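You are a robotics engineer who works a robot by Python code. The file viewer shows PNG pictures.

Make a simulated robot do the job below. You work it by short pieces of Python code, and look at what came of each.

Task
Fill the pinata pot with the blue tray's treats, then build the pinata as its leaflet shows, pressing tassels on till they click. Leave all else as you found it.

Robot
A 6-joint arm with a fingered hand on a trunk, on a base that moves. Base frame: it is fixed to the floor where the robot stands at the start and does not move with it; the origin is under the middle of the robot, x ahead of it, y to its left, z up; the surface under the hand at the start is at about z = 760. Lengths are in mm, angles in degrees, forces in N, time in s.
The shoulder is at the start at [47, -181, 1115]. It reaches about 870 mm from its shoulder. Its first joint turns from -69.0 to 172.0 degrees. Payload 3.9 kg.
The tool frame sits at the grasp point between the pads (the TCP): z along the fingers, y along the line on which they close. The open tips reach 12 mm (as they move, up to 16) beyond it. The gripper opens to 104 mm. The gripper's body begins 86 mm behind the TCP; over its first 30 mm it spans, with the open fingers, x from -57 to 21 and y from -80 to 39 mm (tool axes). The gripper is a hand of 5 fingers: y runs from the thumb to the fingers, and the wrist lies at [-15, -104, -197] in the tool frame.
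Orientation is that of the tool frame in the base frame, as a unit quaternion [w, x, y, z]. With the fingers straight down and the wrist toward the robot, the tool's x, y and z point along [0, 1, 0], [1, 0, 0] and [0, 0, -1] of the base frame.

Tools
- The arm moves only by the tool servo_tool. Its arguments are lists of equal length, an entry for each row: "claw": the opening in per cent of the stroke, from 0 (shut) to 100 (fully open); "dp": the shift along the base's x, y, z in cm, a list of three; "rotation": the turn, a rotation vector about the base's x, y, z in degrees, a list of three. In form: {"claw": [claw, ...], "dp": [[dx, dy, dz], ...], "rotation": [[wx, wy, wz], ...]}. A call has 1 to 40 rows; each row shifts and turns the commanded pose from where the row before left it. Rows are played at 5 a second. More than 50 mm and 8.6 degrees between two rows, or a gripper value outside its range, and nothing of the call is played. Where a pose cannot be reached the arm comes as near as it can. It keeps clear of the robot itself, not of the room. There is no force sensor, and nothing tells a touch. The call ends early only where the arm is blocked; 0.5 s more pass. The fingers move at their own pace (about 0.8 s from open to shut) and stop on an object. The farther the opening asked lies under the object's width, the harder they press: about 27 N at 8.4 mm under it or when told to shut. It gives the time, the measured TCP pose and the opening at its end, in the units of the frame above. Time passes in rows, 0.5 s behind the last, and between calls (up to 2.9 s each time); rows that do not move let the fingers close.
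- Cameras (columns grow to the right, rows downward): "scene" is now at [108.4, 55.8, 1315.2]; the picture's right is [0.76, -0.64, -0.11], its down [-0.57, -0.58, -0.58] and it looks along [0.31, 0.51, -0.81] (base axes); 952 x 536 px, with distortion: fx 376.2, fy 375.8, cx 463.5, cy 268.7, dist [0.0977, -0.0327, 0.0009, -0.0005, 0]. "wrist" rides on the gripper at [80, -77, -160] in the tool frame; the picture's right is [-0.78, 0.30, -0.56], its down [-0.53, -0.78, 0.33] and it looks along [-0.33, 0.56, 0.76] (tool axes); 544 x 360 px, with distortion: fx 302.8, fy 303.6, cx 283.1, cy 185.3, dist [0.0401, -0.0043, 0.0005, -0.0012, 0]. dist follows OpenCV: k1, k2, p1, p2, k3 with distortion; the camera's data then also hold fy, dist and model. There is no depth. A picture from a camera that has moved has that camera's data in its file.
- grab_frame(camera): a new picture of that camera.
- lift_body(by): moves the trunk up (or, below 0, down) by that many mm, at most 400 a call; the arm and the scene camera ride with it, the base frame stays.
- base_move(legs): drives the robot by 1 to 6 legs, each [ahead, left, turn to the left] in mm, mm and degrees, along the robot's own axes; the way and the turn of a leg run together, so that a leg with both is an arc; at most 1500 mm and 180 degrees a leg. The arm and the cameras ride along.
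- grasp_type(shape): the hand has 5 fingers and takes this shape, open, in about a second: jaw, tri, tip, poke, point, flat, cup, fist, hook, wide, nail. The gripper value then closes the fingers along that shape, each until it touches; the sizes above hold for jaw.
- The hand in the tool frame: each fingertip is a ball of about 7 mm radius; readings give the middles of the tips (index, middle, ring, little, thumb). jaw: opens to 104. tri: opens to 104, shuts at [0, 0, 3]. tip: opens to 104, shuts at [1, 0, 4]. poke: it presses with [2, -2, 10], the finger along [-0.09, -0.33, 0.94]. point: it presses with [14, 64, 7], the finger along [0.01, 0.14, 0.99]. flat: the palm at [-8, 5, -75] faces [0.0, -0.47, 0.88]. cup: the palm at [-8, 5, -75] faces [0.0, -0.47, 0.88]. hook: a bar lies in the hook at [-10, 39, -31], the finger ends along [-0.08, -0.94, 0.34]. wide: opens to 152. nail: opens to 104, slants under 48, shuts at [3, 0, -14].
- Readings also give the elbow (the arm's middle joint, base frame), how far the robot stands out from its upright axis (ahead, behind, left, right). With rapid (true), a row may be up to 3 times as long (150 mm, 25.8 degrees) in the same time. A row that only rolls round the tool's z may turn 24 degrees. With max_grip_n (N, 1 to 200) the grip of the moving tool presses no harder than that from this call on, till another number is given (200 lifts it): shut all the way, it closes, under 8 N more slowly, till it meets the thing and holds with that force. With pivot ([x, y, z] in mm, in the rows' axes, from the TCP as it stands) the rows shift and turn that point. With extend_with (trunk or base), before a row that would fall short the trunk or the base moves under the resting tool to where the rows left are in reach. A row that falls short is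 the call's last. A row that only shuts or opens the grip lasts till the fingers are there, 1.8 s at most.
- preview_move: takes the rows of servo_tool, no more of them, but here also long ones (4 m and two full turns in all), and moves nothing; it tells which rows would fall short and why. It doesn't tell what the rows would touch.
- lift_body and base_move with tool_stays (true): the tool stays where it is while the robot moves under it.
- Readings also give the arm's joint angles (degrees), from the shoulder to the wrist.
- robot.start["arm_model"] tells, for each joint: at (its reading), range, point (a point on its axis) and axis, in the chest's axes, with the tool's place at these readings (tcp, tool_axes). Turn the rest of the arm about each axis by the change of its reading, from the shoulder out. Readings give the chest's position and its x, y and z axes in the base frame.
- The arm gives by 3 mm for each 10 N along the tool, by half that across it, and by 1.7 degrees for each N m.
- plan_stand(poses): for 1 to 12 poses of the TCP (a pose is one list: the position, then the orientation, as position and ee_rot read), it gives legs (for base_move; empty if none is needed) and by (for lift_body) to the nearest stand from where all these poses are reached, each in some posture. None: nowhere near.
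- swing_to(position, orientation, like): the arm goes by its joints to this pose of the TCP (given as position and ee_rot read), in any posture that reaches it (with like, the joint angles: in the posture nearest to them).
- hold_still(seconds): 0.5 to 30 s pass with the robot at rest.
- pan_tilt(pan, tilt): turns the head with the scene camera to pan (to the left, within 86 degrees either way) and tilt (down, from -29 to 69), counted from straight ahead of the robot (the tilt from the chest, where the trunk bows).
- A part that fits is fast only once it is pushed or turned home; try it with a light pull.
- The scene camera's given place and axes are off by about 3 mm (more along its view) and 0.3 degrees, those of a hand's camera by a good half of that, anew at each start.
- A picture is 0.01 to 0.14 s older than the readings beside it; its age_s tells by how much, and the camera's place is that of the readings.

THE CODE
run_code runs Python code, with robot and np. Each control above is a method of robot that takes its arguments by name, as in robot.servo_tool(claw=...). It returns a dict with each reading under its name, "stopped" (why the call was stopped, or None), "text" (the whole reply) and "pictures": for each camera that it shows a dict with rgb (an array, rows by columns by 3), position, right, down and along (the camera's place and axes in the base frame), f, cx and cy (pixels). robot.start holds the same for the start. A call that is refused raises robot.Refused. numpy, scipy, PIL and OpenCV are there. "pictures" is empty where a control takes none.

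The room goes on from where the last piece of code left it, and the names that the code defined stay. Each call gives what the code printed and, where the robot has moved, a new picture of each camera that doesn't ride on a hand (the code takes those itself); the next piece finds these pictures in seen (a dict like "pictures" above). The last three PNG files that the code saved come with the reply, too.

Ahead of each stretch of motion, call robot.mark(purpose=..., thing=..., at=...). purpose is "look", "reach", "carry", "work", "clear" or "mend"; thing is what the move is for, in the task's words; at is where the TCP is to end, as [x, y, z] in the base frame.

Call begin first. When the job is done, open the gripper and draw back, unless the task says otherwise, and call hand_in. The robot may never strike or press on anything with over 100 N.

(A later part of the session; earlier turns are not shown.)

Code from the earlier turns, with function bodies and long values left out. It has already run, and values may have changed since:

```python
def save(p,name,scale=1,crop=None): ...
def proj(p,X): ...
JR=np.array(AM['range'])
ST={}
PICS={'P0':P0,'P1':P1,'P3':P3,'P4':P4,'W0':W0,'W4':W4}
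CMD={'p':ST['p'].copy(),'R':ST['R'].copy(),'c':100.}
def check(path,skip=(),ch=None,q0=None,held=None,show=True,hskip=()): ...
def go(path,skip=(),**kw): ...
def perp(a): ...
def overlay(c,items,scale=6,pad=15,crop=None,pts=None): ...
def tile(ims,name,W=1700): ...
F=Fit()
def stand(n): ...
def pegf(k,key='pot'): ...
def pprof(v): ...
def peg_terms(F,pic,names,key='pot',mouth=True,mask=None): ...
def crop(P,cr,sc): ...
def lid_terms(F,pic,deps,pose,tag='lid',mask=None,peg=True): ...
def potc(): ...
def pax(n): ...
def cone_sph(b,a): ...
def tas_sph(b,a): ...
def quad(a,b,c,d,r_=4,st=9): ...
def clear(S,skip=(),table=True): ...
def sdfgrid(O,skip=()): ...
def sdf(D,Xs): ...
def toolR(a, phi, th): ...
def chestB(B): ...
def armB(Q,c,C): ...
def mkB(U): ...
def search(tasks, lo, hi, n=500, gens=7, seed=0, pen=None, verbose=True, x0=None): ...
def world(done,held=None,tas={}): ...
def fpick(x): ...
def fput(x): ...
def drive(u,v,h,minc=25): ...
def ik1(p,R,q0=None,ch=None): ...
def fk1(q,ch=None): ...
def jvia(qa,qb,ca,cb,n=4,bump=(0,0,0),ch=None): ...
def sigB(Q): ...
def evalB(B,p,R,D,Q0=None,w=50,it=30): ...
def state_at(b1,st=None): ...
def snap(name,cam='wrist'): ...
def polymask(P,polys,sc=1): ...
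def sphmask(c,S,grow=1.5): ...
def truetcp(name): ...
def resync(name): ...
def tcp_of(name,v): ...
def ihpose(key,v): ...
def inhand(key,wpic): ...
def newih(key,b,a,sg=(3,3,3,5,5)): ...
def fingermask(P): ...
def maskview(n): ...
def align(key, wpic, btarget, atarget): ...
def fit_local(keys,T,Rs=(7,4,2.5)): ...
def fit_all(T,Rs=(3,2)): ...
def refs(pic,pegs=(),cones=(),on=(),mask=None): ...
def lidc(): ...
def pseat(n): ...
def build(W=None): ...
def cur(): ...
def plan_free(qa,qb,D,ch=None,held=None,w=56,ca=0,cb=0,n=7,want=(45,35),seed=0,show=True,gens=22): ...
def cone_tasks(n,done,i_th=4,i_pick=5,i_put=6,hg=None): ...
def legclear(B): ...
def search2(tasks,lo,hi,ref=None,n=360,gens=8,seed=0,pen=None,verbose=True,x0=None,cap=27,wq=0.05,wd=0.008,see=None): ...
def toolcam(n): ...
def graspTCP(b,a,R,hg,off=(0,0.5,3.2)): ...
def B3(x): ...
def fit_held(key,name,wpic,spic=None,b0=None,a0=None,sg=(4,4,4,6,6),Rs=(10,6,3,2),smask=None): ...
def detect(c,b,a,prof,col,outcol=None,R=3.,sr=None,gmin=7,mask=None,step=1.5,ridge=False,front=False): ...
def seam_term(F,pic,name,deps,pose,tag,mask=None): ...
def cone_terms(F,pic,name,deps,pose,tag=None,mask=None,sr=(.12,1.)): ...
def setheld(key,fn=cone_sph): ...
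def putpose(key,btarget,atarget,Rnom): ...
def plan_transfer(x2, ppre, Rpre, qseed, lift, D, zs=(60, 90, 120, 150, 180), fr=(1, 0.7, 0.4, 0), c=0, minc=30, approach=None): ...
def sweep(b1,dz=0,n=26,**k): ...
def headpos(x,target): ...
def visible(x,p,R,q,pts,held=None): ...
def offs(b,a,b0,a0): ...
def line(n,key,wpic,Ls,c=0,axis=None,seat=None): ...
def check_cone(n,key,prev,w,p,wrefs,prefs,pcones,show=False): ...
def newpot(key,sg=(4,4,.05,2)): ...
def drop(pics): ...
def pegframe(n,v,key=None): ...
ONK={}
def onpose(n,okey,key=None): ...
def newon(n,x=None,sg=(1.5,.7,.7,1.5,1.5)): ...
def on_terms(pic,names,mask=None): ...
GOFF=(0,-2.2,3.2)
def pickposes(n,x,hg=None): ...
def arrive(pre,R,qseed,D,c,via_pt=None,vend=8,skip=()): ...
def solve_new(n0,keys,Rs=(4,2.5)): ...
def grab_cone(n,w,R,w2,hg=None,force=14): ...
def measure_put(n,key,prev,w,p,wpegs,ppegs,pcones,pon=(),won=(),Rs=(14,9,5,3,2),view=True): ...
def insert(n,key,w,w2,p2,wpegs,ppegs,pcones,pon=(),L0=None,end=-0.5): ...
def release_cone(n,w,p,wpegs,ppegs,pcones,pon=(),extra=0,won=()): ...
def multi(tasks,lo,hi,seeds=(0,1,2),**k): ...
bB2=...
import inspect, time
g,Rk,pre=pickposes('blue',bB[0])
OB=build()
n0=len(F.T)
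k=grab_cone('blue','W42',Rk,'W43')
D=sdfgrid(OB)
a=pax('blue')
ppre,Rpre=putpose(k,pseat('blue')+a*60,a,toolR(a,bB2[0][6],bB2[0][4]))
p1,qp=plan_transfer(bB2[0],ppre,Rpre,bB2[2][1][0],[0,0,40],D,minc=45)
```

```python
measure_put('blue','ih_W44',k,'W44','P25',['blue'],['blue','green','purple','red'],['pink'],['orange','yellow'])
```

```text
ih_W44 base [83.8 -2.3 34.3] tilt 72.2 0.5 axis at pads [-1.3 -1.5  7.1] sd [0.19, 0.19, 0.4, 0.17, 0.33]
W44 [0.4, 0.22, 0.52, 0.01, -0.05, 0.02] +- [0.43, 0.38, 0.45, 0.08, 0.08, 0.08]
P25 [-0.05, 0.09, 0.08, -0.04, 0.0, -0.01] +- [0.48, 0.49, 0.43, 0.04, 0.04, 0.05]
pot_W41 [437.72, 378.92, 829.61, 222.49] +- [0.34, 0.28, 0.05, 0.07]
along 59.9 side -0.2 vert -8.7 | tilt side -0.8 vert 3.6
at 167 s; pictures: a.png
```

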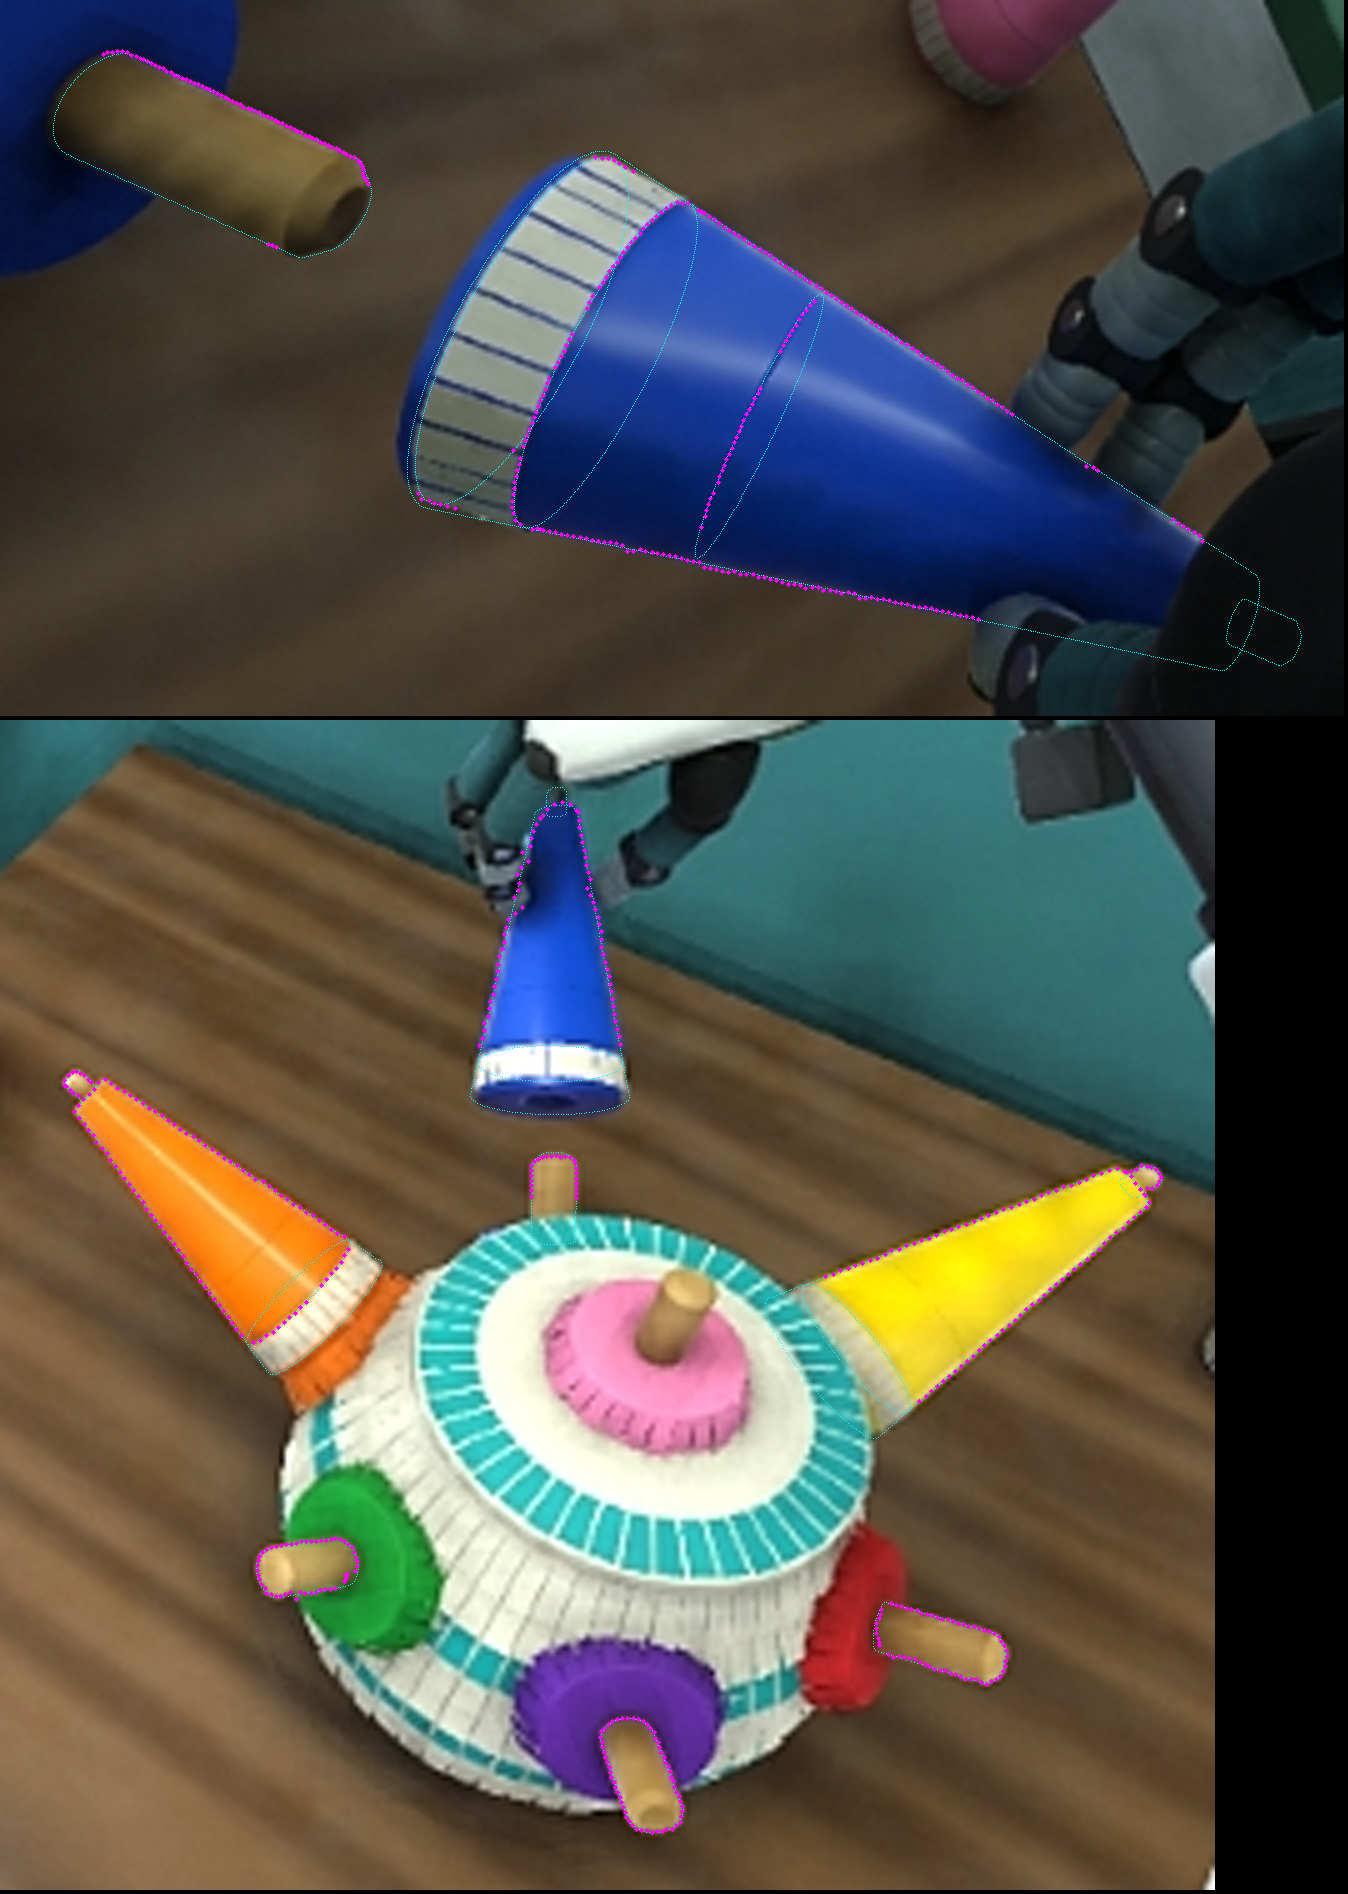

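```python
resync('W44');go(line('blue','ih_W44','W44',[53,46,43]),('peg_blue',))
snap('W45');snap('P26','scene');print(ST['r']['fingertips'])
measure_put('blue','ih_W45','ih_W44','W45','P26',['blue'],['blue','green','purple','red'],['pink'],['orange','yellow'],Rs=(6,4,2))
```

```text
true tcp [607.1 537.7 942.2] cmd [606.4 538.5 941.9] [-0.2 -0.2  0.1]
rows 3 ikerr 0.0 at 0 margin 27.0 at 0 maxdq 4.0 qend [ 26.  61.   0.  76.  92. -85. -69.] 
  near [((41, 2), 'held_pot')]
t 167.6 p [596.  525.  936.7] err [-0.1 -0.8 -1.4] [ 0.3  0.1 -0. ] w 19.0 q [ 25.  62.   0.  77.  93. -84. -68.] stopped None
[[9.3, 15.5, 3.7], [-9.0, 14.6, 3.7], [-24.9, -3.9, -65.0], [-36.3, -6.5, -69.9], [0.1, -21.1, 3.5]]
ih_W45 base [83.7 -1.7 33.7] tilt 72.3 0.7 axis at pads [-1.1 -0.6  6.7] sd [0.19, 0.19, 0.4, 0.16, 0.33]
W45 [0.13, 0.36, 0.08, 0.03, -0.01, 0.02] +- [0.45, 0.38, 0.46, 0.08, 0.08, 0.08]
P26 [-0.02, 0.07, 0.09, -0.03, 0.0, -0.02] +- [0.47, 0.48, 0.41, 0.04, 0.04, 0.05]
pot_W41 [437.58, 378.82, 829.61, 222.48] +- [0.3, 0.25, 0.05, 0.06]
along 42.5 side 0.0 vert -1.1 | tilt side -0.1 vert 0.0
at 168 s; pictures: scene, a.png
```

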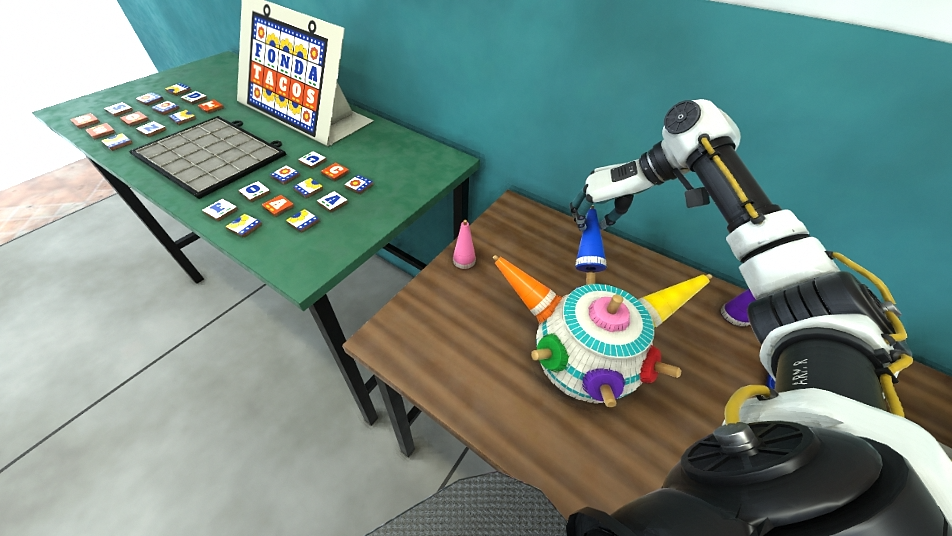

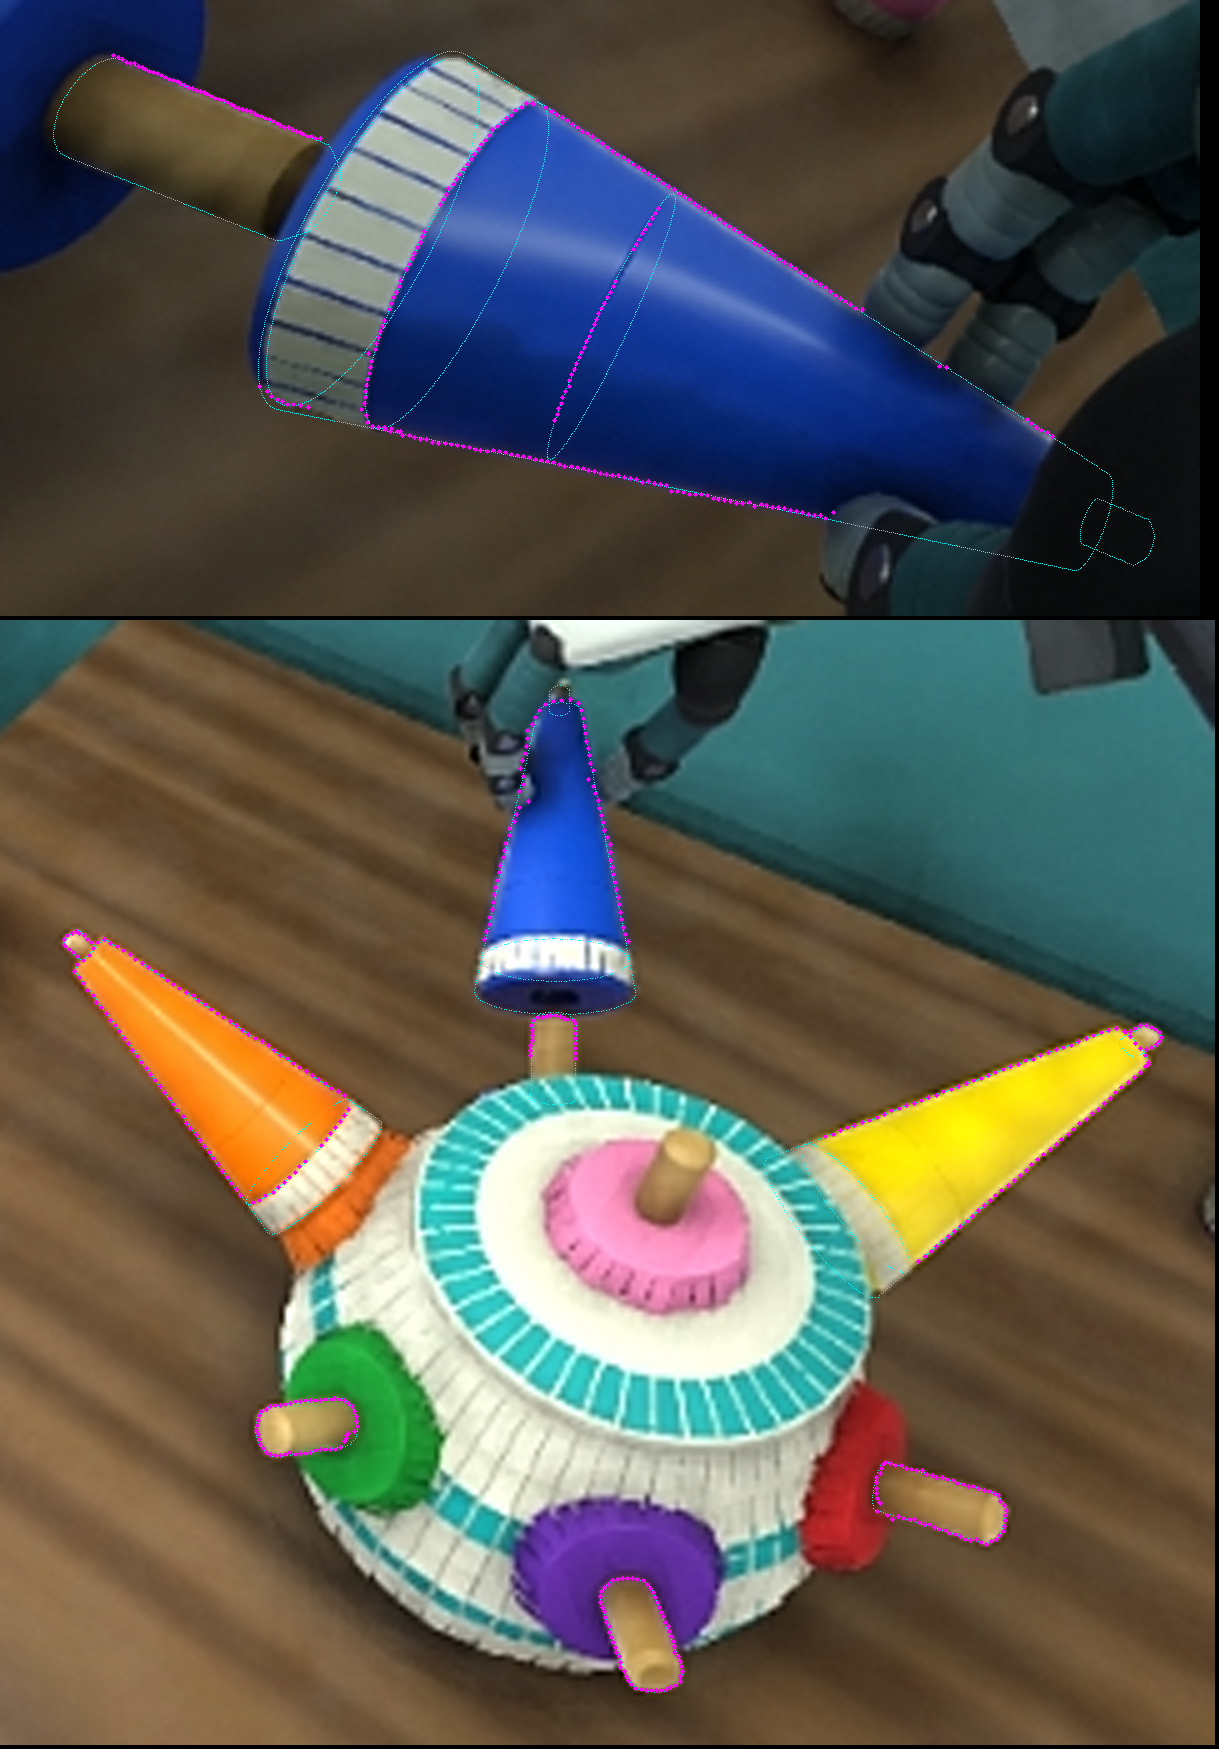

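```python
k2=insert('blue','ih_W45','W45','W46','P27',[],['green','purple','red'],['pink'],['orange','yellow'],end=-1.0)
```

```text
true tcp [596.5 525.1 936.6] cmd [596.1 525.8 938.1] [ 0.3  0.  -0. ]
rows 9 ikerr 0.1 at 0 margin 32.0 at 0 maxdq 3.0 qend [  6.  74.   0.  87. 106. -68. -68.] 
  near []
t 169.7 p [567.4 500.3 918.8] err [ 0.2  2.3 -0.4] [ 0.  -0.1 -0.1] w 19.0 q [  5.  75.   0.  88. 107. -67. -67.] stopped None
ih_W46 base [81.  -3.3 31. ] tilt 72.5 1.1 axis at pads [-0.7 -1.6  5.3] sd [0.18, 0.18, 0.39, 0.16, 0.33]
W46 [-0.22, 0.07, -0.09, 0.01, 0.03, -0.0] +- [0.5, 0.51, 0.47, 0.09, 0.09, 0.09]
P27 [-0.03, 0.14, -0.03, -0.02, 0.0, -0.01] +- [0.45, 0.47, 0.37, 0.04, 0.03, 0.03]
along 3.4 side 0.0 vert 0.0 | tilt side -0.4 vert -0.2 tcp err along 1.1
at 170 s; pictures: scene, a.png
```

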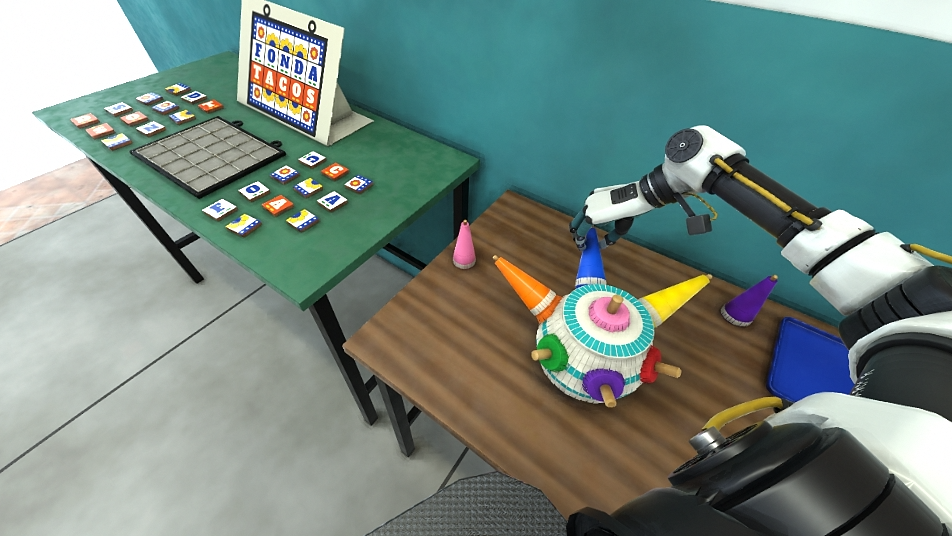

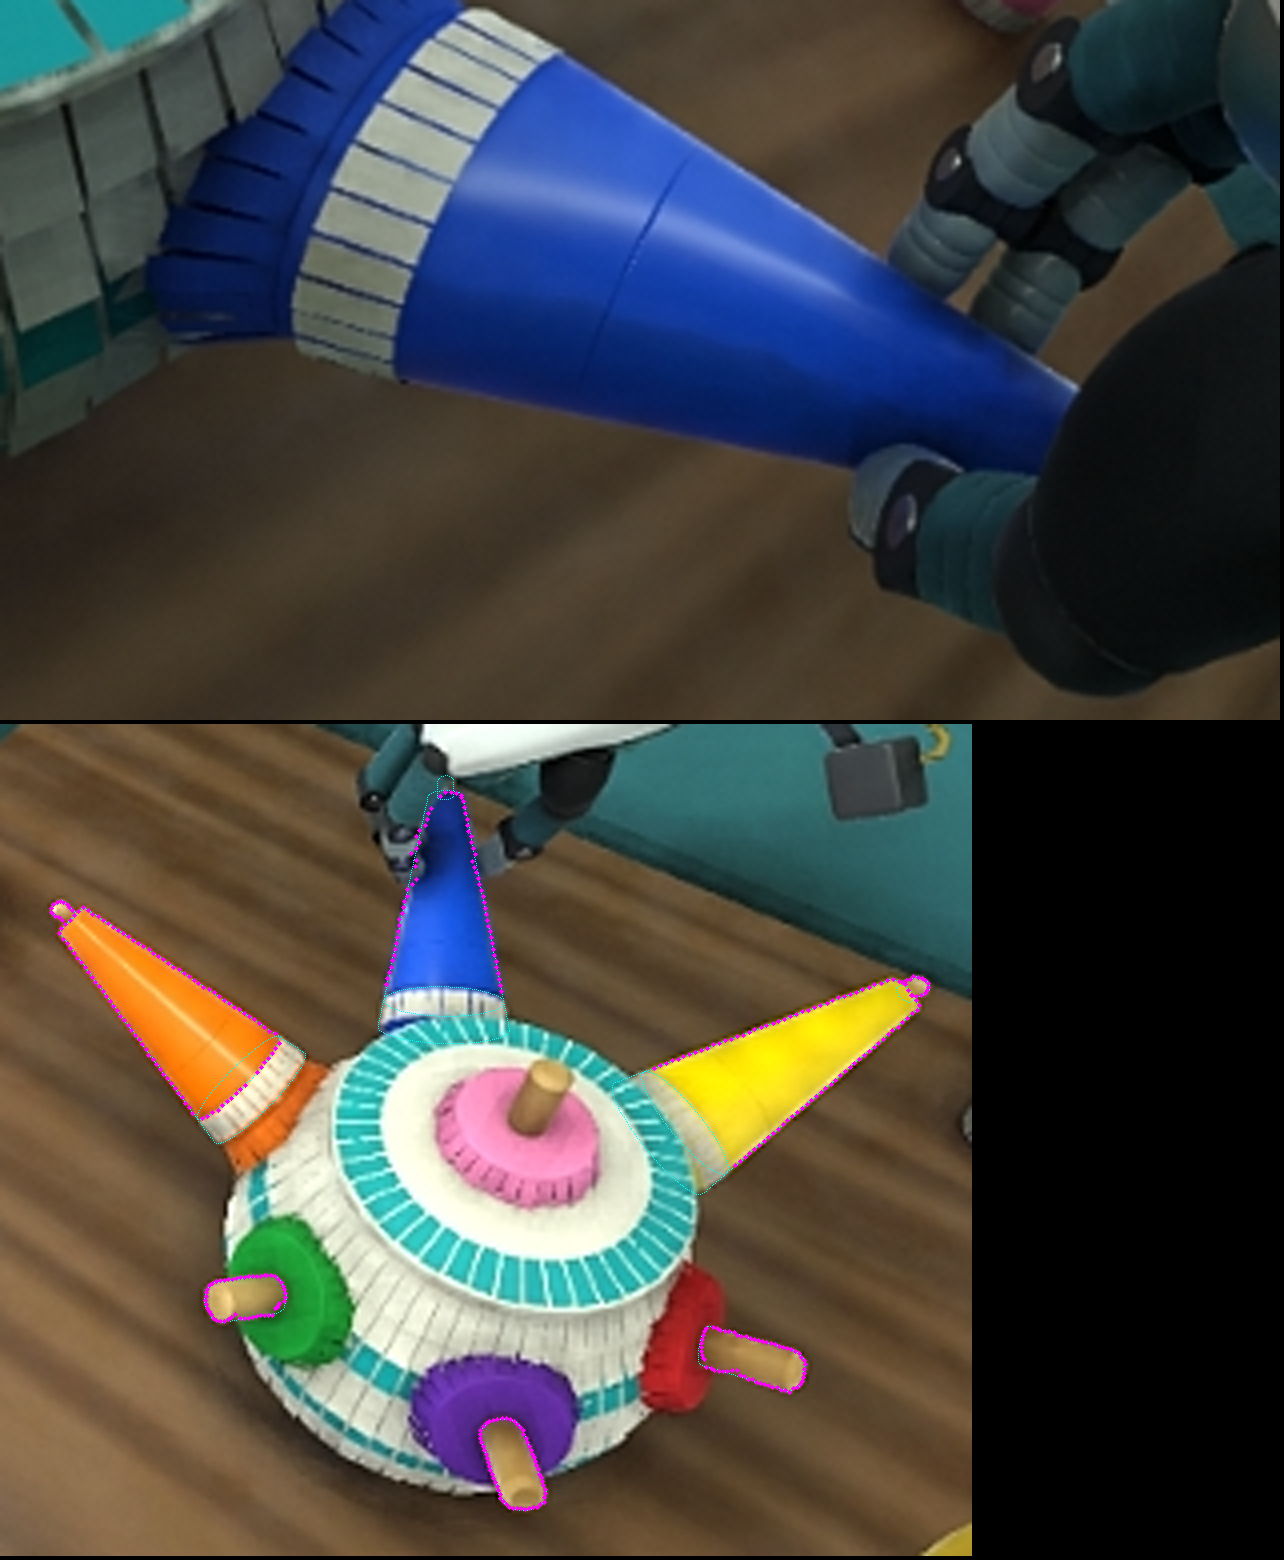

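```python
release_cone('blue','W47','P28',[],['green','purple','red'],['pink'],['orange','yellow'],extra=2.0)
F.show(*[ONK[n] for n in ONK])
```

```text
t 170.2 p [568.2 499.6 921. ] err [2.4 2.8 2.6] [ 0.1 -0.2 -0. ] w 19.2 q [  4.  76.   0.  89. 108. -66. -67.] stopped None
t 171.9 p [565.  498.3 920.5] err [-0.8  1.5  2.1] [-0.3  0.   0.1] w 51.9 q [  4.  76.   0.  89. 108. -66. -68.] stopped None
on_blue0 [2.18, 0.11, -0.55, -0.16, -0.29] +- [0.6, 0.32, 0.55, 0.18, 0.34]
pot_W47 [437.89, 378.8, 829.61, 222.47] +- [0.47, 0.38, 0.05, 0.09]
on_orange0 [2.34, 0.42, -0.83, -0.01, 0.11] +- [0.23, 0.28, 0.26, 0.22, 0.22]
on_yellow0 [2.31, -0.53, -0.31, 0.05, -0.22] +- [0.26, 0.21, 0.49, 0.16, 0.4]
on_blue0 [2.18, 0.11, -0.55, -0.16, -0.29] +- [0.6, 0.32, 0.55, 0.18, 0.34]
at 172 s; pictures: scene, a.png
```

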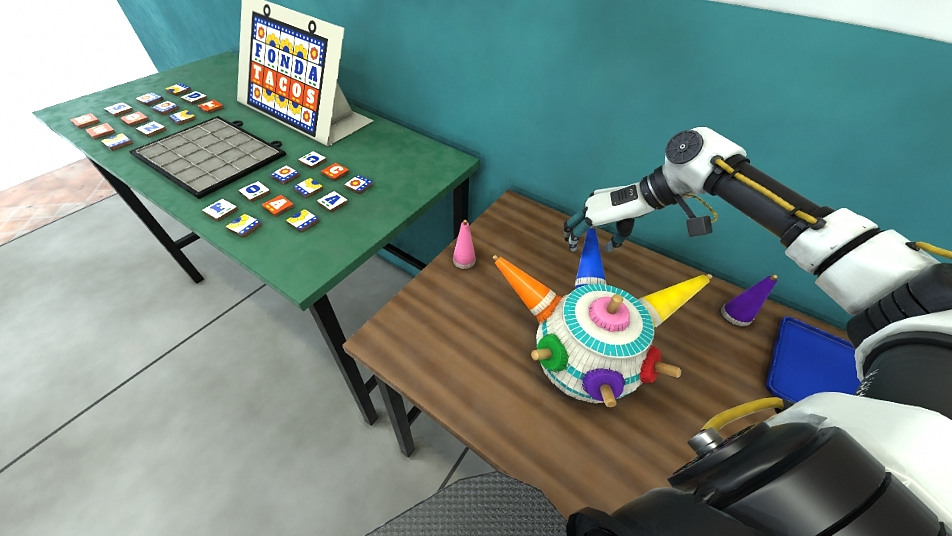

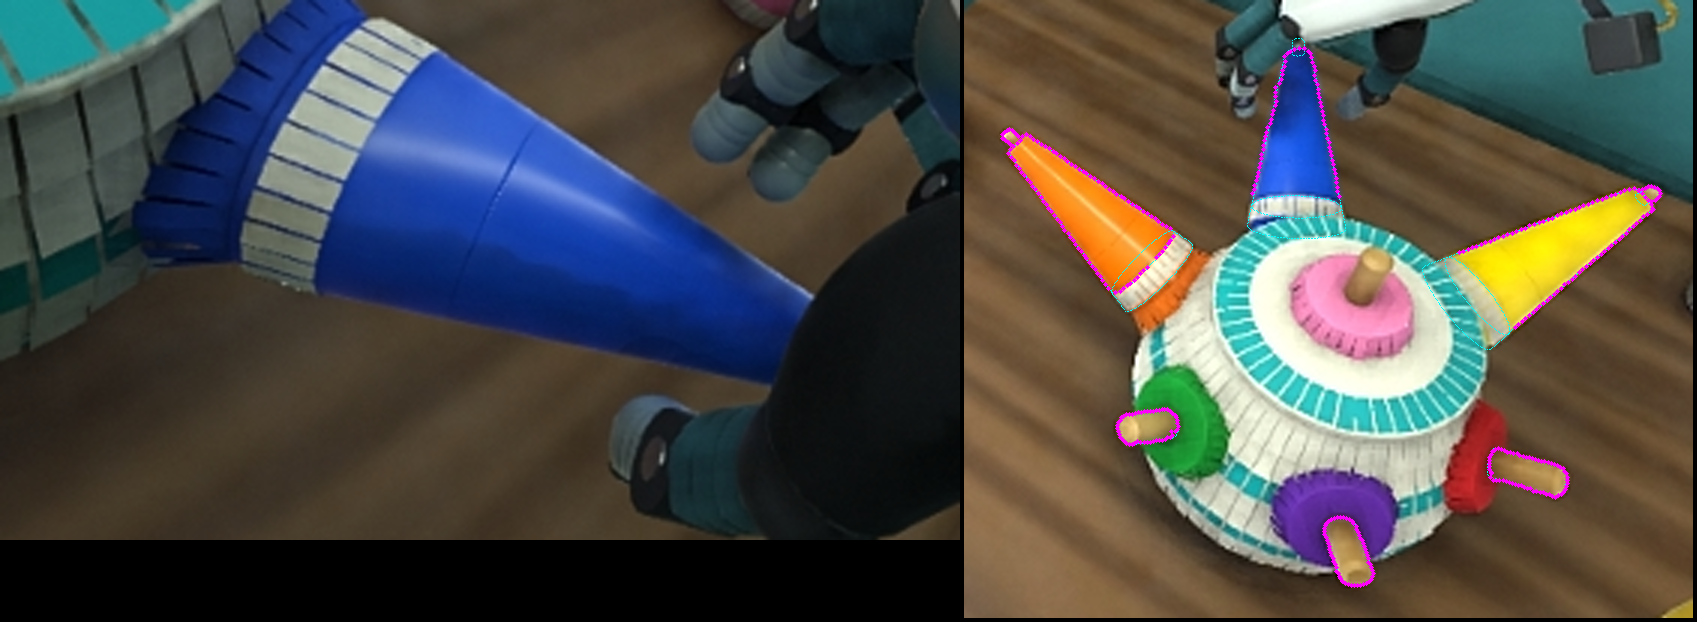

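```python
done=['orange','yellow','blue'];print(cur(),ST['q'])
tk=cone_tasks('purple',done);dz=cur()[3]
t0=time.time()
for th in ((45,60),(60,78)):
    print('theta',th)
    b=multi(tk,[-250,-200,-30,dz,th[0],-180,-180],[20,750,120,dz,th[1],180,180],ref=(cur(),ST['q']),seeds=(0,1,2,3))
    globals()['bP%d'%th[0]]=b
print(time.time()-t0)
```

```text
[ 19.8 208.9  75.9 109.2] [  3.9  75.7   0.   88.8 108.1 -66.2 -67.5]
theta (45, 60)
  alts [([-60, -113, 88, 109, 50, 80, -63], np.float64(14.1)), ([-57, 248, 48, 109, 53, 82, -153], np.float64(13.3)), ([-57, 178, 62, 109, 47, 97, -151], np.float64(12.6))]
x [-70.0, -46.0, 78.0, 109.0, 47.0, 91.0, -71.0] score 15.3
     q [13, 52, 0, 55, 42, -26, -51] margin,arm,hand (18.0, 90.0, 63.0)
     q [6, 63, 0, 69, 42, -33, -38] margin,arm,hand (25.0, 90.0, 66.0)
     q [-38, 44, 0, 108, -142, -27, 65] margin,arm,hand (19.0, 77.0, 16.0)
     q [-47, 44, 0, 118, -134, -29, 51] margin,arm,hand (19.0, 90.0, 43.0)
theta (60, 78)
  alts [([-34, -193, 99, 109, 64, 73, -55], np.float64(16.5)), ([-13, -192, 101, 109, 62, 65, -59], np.float64(16.4)), ([-70, 268, 54, 109, 60, 87, -164], np.float64(12.2))]
x [6.0, 196.0, 29.0, 109.0, 73.0, 99.0, -46.0] score 19.0
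     q [37, 19, 0, 48, 81, -34, -150] margin,arm,hand (22.0, 90.0, 32.0)
     q [34, 20, 0, 68, 60, -39, -122] margin,arm,hand (26.0, 90.0, 65.0)
     q [-16, 35, 0, 109, 124, -77, 129] margin,arm,hand (35.0, 82.0, 45.0)
     q [-28, 50, 0, 119, 138, -66, 120] margin,arm,hand (25.0, 90.0, 72.0)
95.19825887680054
at 172 s; pictures: none, as the robot has not moved
```

```python
def two(tk,ths,lo,hi,lo2=None,hi2=None,seeds=(0,1),ref=None,**k):
    out={}
    for th in ths:
        print('== theta',th);L=list(lo);H=list(hi);L[4]=H[4]=th
        b1=multi([tk[0]],L,H,seeds=seeds,ref=ref or (cur(),ST['q']),**k)
        L=list(lo2 or lo);H=list(hi2 or hi);L[4]=H[4]=th
        b2=multi([tk[1]],L,H,seeds=seeds,ref=(b1[0][:4],b1[2][1][0]),**k);out[th]=(b1,b2)
    return out
t0=time.time()
oP=two(tk,(50,62,74),[-250,-200,-40,dz,0,-180,-180],[20,750,120,dz,0,180,180],seeds=(0,1,2))
print(time.time()-t0)
```

```text
== theta 50
  alts [([9, 196, 53, 109, 50, 111, 49], np.float64(28.0)), ([12, 206, 51, 109, 50, 109, 83], np.float64(28.0))]
x [9.0, 194.0, 54.0, 109.0, 50.0, 111.0, -98.0] score 28.0
     q [12, 55, 0, 61, 98, -44, -119] margin,arm,hand (36.0, 60.0, 72.0)
     q [6, 67, 0, 75, 99, -42, -104] margin,arm,hand (34.0, 87.0, 76.0)
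  alts [([-250, 293, 55, 109, 50, 42, 169], np.float64(20.0)), ([-238, 271, 55, 109, 50, 0, -180], np.float64(19.7))]
x [-250.0, 310.0, 56.0, 109.0, 50.0, 50.0, 163.0] score 20.0
     q [-22, 27, 0, 100, -77, -70, 96] margin,arm,hand (33.0, 90.0, 46.0)
     q [-35, 32, 0, 112, -74, -78, 96] margin,arm,hand (31.0, 90.0, 106.0)
== theta 62
  alts [([-5, 198, 47, 109, 62, 108, -21], np.float64(26.7)), ([-8, 166, 50, 109, 62, 111, -152], np.float64(26.6))]
x [20.0, 217.0, 46.0, 109.0, 62.0, 111.0, 101.0] score 27.0
     q [16, 48, 0, 62, 101, -41, -136] margin,arm,hand (33.0, 58.0, 66.0)
     q [11, 57, 0, 77, 96, -38, -116] margin,arm,hand (30.0, 78.0, 76.0)
  alts [([-153, 233, 37, 109, 62, -180, -22], np.float64(21.9)), ([-208, 170, 45, 109, 62, 45, -26], np.float64(21.7))]
x [-161.0, 215.0, 38.0, 109.0, 62.0, 79.0, -20.0] score 21.9
     q [3, 47, 0, 97, 109, -82, 141] margin,arm,hand (31.0, 90.0, 46.0)
     q [-13, 68, 0, 108, 128, -65, 135] margin,arm,hand (36.0, 90.0, 106.0)
== theta 74
  alts [([-12, 96, 73, 109, 74, 71, -160], np.float64(20.2)), ([3, -168, 93, 109, 74, 87, 72], np.float64(18.8))]
x [1.0, 92.0, 41.0, 109.0, 74.0, 109.0, -148.0] score 21.3
     q [29, 26, 0, 57, 85, -32, -147] margin,arm,hand (24.0, 61.0, 29.0)
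     q [27, 28, 0, 74, 65, -36, -120] margin,arm,hand (28.0, 81.0, 76.0)
  alts [([-131, 87, 41, 109, 74, -7, -39], np.float64(22.4)), ([-153, 92, 42, 109, 74, -95, -45], np.float64(22.3))]
x [-84.0, 95.0, 40.0, 109.0, 74.0, -90.0, -49.0] score 22.6
     q [-5, 28, 0, 98, 121, -72, 130] margin,arm,hand (34.0, 66.0, 33.0)
     q [-17, 38, 0, 112, 130, -63, 128] margin,arm,hand (32.0, 90.0, 61.0)
94.70873832702637
at 172 s; pictures: none, as the robot has not moved
```

```python
t0=time.time()
oP.update(two(tk,(-10,15,35),[-250,-200,-40,dz,0,-180,-180],[20,750,120,dz,0,180,180],seeds=(0,1,2)))
print(time.time()-t0)
```

```text
== theta -10
  alts [([20, 201, 58, 109, -10, 37, 62], np.float64(26.9)), ([20, 188, 59, 109, -10, 38, -125], np.float64(26.9))]
x [20.0, 210.0, 57.0, 109.0, -10.0, 32.0, -179.0] score 26.9
     q [17, 55, 0, 59, 61, -54, -1] margin,arm,hand (34.0, 90.0, 31.0)
     q [15, 65, 0, 70, 66, -60, 8] margin,arm,hand (31.0, 90.0, 31.0)
  alts [([-222, 290, 22, 109, -10, -174, -129], np.float64(23.3)), ([-229, 268, 27, 109, -10, 34, -107], np.float64(23.3))]
x [-249.0, 236.0, 27.0, 109.0, -10.0, -26.0, -124.0] score 23.5
     q [10, 28, 0, 97, 94, -53, -101] margin,arm,hand (34.0, 90.0, 49.0)
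     q [-1, 42, 0, 111, 103, -43, -97] margin,arm,hand (33.0, 90.0, 108.0)
== theta 15
  alts [([20, 175, 60, 109, 15, 81, -67], np.float64(27.9)), ([7, 182, 61, 109, 15, 70, -180], np.float64(27.6))]
x [20.0, 206.0, 58.0, 109.0, 15.0, 72.0, -153.0] score 27.9
     q [12, 58, 0, 64, 69, -53, -45] margin,arm,hand (35.0, 90.0, 45.0)
     q [9, 69, 0, 74, 74, -57, -36] margin,arm,hand (28.0, 90.0, 45.0)
  alts [([-200, 285, 18, 109, 15, 63, -106], np.float64(22.8)), ([-99, 420, -3, 109, 15, 8, -124], np.float64(22.0))]
x [-229.0, 268.0, 21.0, 109.0, 15.0, -68.0, -104.0] score 22.9
     q [6, 24, 0, 98, 101, -52, -142] margin,arm,hand (30.0, 90.0, 49.0)
     q [-4, 37, 0, 111, 111, -43, -140] margin,arm,hand (32.0, 90.0, 108.0)
== theta 35
  alts [([13, 206, 55, 109, 35, 97, 165], np.float64(28.3)), ([10, 216, 56, 109, 35, 98, -53], np.float64(28.3))]
x [20.0, 207.0, 54.0, 109.0, 35.0, 98.0, -66.0] score 28.4
     q [13, 55, 0, 66, 80, -49, -87] margin,arm,hand (39.0, 90.0, 70.0)
     q [10, 65, 0, 77, 83, -51, -75] margin,arm,hand (34.0, 90.0, 70.0)
  alts [([-250, 252, 54, 109, 35, -157, 169], np.float64(20.6)), ([-245, 267, 53, 109, 35, 15, 168], np.float64(20.5))]
x [-250.0, 267.0, 54.0, 109.0, 35.0, -56.0, 162.0] score 20.6
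     q [-23, 27, 0, 101, -80, -58, 106] margin,arm,hand (33.0, 90.0, 47.0)
     q [-35, 32, 0, 114, -77, -65, 106] margin,arm,hand (30.0, 90.0, 108.0)
80.16215133666992
at 172 s; pictures: none, as the robot has not moved
```

```python
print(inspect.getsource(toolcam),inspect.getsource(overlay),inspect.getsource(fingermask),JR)
from PIL import Image,ImageDraw
def show_ih(P,ths,hg=88):
    im=Image.fromarray(P['rgb']).resize((544*2,360*2));d=ImageDraw.Draw(im);p,R=P['tcp']
    for th,col in zip(ths,['red','yellow','white','lime']):
        a=np.array([-np.sin(np.radians(th)),0,-np.cos(np.radians(th))]);b=np.array(GOFF)-a*hg;e1,e2=perp(a)
        for h,r in ((0,29),(10,27.2),(40,22),(119,8.1),(129,3.8),(-27,8),(-60,8)):
            pts=np.array([b+a*h+r*(np.cos(t)*e1+np.sin(t)*e2) for t in np.linspace(0,6.3,40)]);uv=proj(P,pts@R.T+p)
            d.line([tuple(x*2) for x in uv],fill=col)
    return im
show_ih(PICS['W45'],(15,-13,35)).save('a.png')
b1,b2=oP[15];x=b2[0];a=pax('purple');R=toolR(a,x[6],x[4]);s0=pseat('purple')
print(visible(x,s0+a*(88+50),R,b2[2][1][0],[s0+a*L for L in (10,33,50,80,110)]))
```

```text
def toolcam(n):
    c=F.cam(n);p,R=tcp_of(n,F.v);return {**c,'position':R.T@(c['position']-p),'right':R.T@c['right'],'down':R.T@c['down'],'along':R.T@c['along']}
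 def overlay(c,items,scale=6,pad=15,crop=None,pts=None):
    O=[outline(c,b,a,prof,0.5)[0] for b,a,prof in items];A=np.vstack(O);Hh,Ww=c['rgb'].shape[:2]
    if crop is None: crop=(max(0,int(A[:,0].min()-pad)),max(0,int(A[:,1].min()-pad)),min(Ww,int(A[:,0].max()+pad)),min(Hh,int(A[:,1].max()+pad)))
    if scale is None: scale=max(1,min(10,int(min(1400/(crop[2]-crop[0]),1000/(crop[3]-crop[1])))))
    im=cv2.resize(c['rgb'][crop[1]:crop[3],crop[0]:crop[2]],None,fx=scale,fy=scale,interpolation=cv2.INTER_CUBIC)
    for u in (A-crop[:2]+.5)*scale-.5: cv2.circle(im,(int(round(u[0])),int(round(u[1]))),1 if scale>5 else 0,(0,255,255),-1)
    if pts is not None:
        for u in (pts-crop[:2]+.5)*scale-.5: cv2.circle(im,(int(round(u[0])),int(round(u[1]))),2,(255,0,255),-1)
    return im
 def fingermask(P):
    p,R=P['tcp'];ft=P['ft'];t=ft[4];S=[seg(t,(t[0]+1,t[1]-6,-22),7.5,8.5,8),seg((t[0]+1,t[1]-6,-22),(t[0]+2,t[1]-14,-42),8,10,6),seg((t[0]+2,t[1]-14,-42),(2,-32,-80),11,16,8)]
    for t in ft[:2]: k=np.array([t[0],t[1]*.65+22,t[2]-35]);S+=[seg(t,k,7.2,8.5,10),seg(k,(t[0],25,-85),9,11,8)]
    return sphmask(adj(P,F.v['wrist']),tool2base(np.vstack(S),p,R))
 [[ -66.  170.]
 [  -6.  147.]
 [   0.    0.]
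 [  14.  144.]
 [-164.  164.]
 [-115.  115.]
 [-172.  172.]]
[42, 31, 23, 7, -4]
at 172 s; pictures: a.png
```

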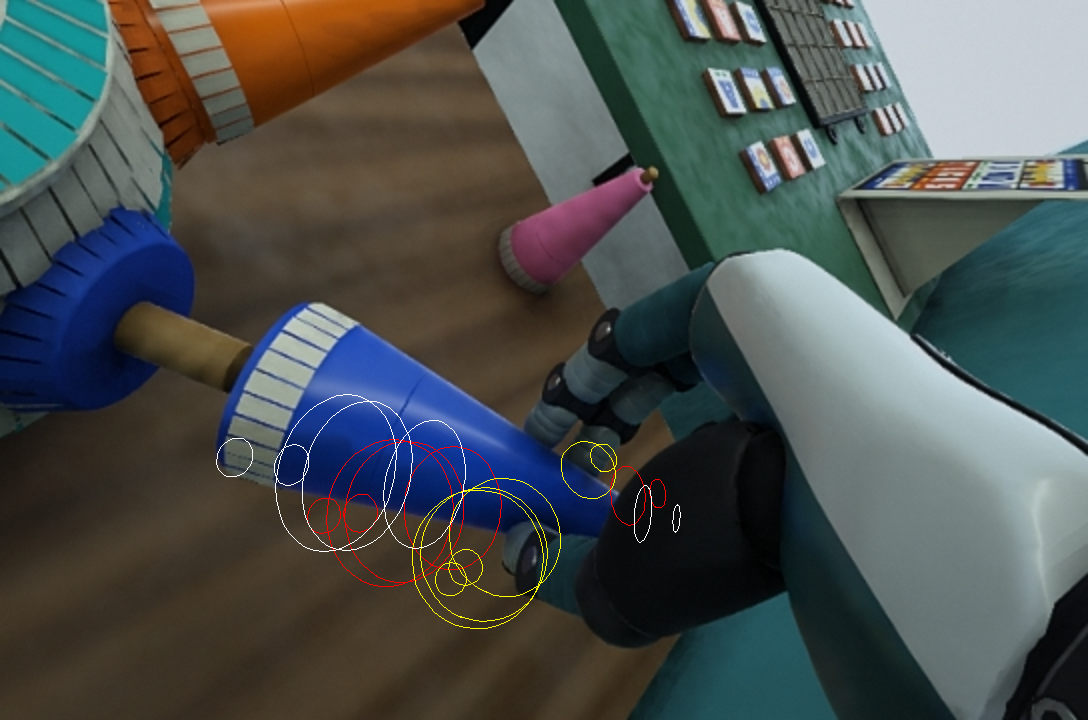

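```python
b1,b2=oP[15];g,Rk,pre=pickposes('purple',b1[0]);OB=build();D=sdfgrid(OB)
lift=-CMD['R'][:,2]*45+pax('blue')*10
p1,qp=plan_transfer(b1[0],pre,Rk,b1[2][1][0],lift,D,c=52,minc=40);check(p1);print(ST['p'],pre,qp)
```

```text
[(270, 0.7, 60, 58), (288, 1, 60, 42)]
free: cost,arm,hand,margin,sig,len,rot [252, 90, 40, 36, 36, 131, 33]
mid [679.5 494.4 947.2] after drive [734.  264.3 947.2]
rows 9 ikerr 0.1 at 4 margin 37.0 at 4 maxdq 11.0 qend [  9.  74.   0.  81.  86. -59. -42.] 
  near [((12, 0), 'hand_cone_blue')]
[565.  498.3 920.5] [770.  247.  931.5] [ 10.9  70.    0.   77.4  73.6 -54.9 -32. ]
at 172 s; pictures: none, as the robot has not moved
```

```python
go(p1)
robot.mark(purpose='reach',thing='purple cone',at=g.tolist())
drive(*b1[0][:3],minc=35)
arrive(pre,Rk,qp,D,54)
snap('W48');snap('P29','scene')
n0=len(F.T);print(F.v['c_purple']);refs('W48',[],['purple'],mask=fingermask(PICS['W48']));solve_new(n0,['W48']);F.show('c_purple','W48')
tile([F.view('W48',None,4)],'a.png',1500);del F.T[n0:];save(PICS['W48'],'w.png',2)
```

```text
rows 9 ikerr 0.1 at 4 margin 37.0 at 4 maxdq 11.0 qend [  9.  74.   0.  81.  86. -59. -42.] 
  near [((12, 0), 'hand_cone_blue')]
t 174.2 p [679.4 495.6 949.5] err [-0.1  1.2  2.3] [-0.1 -0.   0.3] w 53.3 q [  8.  76.   0.  83.  87. -58. -41.] stopped None
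sweep ('cone_blue', 59) legs 134 max u 20
base [-27.2 200.2  58.3] uv [ 17.8 201.3] p [733.4 264.1 948. ] stopped None t 175.8 out [517.0, 315.0, 284.0, 677.0]
free: cost,arm,hand,margin,sig,len,rot [110, 90, 41, 53, 38, 54, 14]
rows 6 ikerr 0.0 at 5 margin 54.0 at 1 maxdq 6.0 qend [ 11.  70.   0.  78.  73. -55. -32.] 
  near [((41, 5), 'hand_cone_purple')]
t 177.4 p [770.4 247.3 932.3] err [0.4 0.3 0.8] [-0.1  0.1  0.4] w 55.0 q [ 10.  71.   0.  79.  74. -54. -31.] stopped None
[778.7 241.9]
c_purple [778.72, 241.87] +- 
W48 [-0.12, -0.37, 0.25, -0.02, -0.0, 0.02] +- [0.33, 0.3, 0.48, 0.07, 0.07, 0.07]
at 177 s; pictures: scene, a.png, w.png
```

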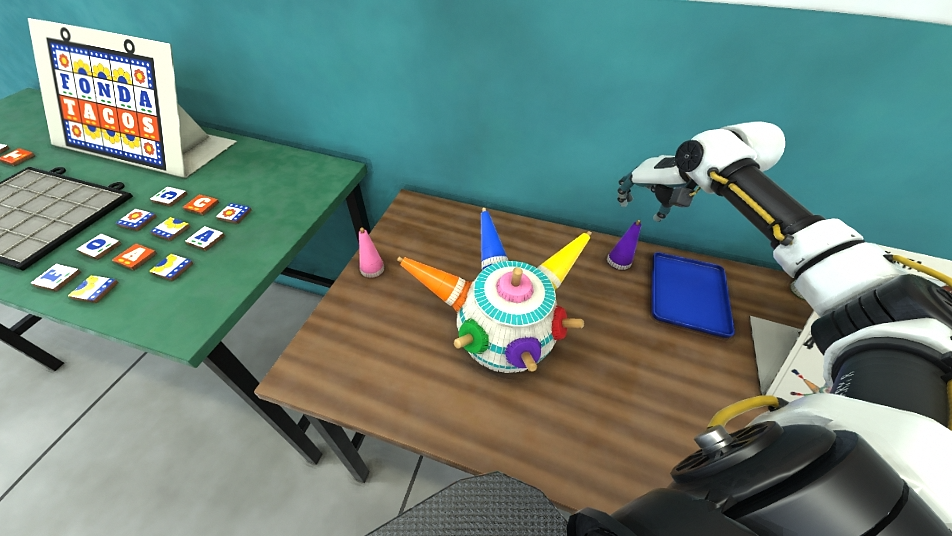

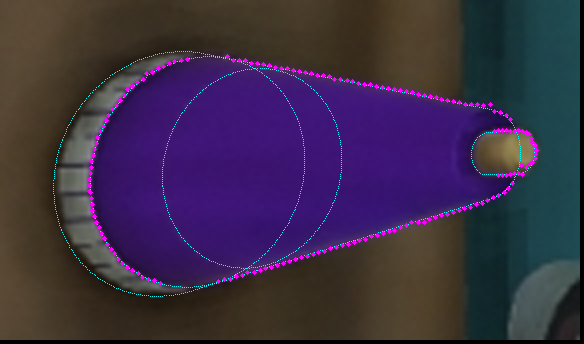

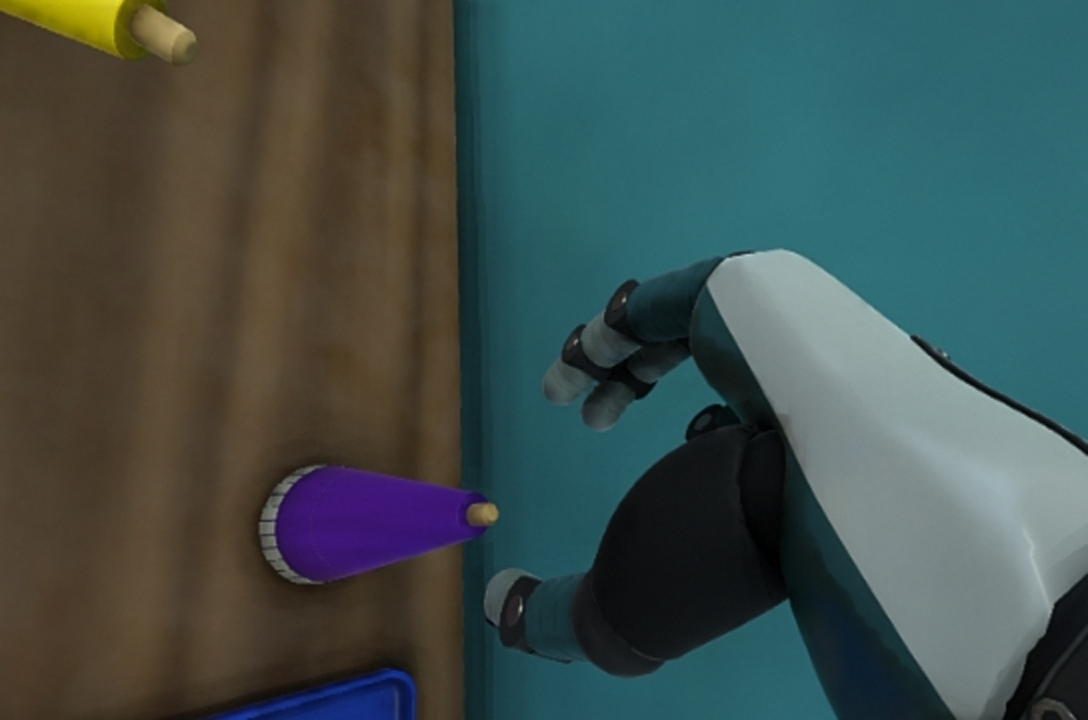

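```python
k=grab_cone('purple','W48',Rk,'W49',force=12)
tile([F.view('W49',None,4)],'a.png',1200)
D=sdfgrid(OB);a=pax('purple')
ppre,Rpre=putpose(k,pseat('purple')+a*60,a,toolR(a,b2[0][6],b2[0][4]))
p1,qp=plan_transfer(b2[0],ppre,Rpre,b2[2][1][0],[0,0,40],D,minc=45);check(p1);print(ppre,qp)
```

```text
true tcp [770.4 247.8 932.1] cmd [770.  247.  931.5] [-0.1  0.1  0.4]
c_purple [778.73, 241.84] +- [0.34, 0.24]
W48 [-0.11, -0.35, 0.24, -0.02, -0.0, 0.02] +- [0.35, 0.32, 0.48, 0.07, 0.07, 0.08]
rows 7 ikerr 0.1 at 5 margin 52.0 at 5 maxdq 3.0 qend [ 17.  58.   0.  66.  67. -54. -43.] 
  near []
t 180.2 p [778.7 244.6 852.9] err [0.1 0.4 0.2] [ 0.2 -0.2 -0.2] w 21.7 q [ 15.  60.   0.  68.  68. -53. -41.] stopped None
[[9.5, 16.3, 4.1], [-9.4, 17.0, 3.2], [-24.6, -7.3, -56.8], [-36.0, -8.5, -64.6], [-0.2, -18.2, 3.4]]
ih_W49 base [22.6 -3.3 88.1] tilt 14.7 0.6 axis at pads [ 0.2 -2.4  3.1] sd [0.25, 0.25, 1.14, 0.32, 0.52]
[778.9 241.5 762. ] [-0.2  0.5 57.3] stood at [778.7 241.8]
[]
Traceback (most recent call last):
  File "code116", line 5, in <module>
    p1,qp=plan_transfer(b2[0],ppre,Rpre,b2[2][1][0],[0,0,40],D,minc=45);check(p1);print(ppre,qp)
          ~~~~~~~~~~~~~^^^^^^^^^^^^^^^^^^^^^^^^^^^^^^^^^^^^^^^^^^^^^^^^
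  File "code75", line 20, in plan_transfer
    cands.sort(key=lambda a:a[0]);print([(round(a[0]),a[1],a[2],a[3]) for a in cands]);_,f_,z,cl,pm,R0,qm,s1=cands[0]
                                                                                                             ~~~~~^^^
IndexError: list index out of range
at 180 s; pictures: scene, a.png
```

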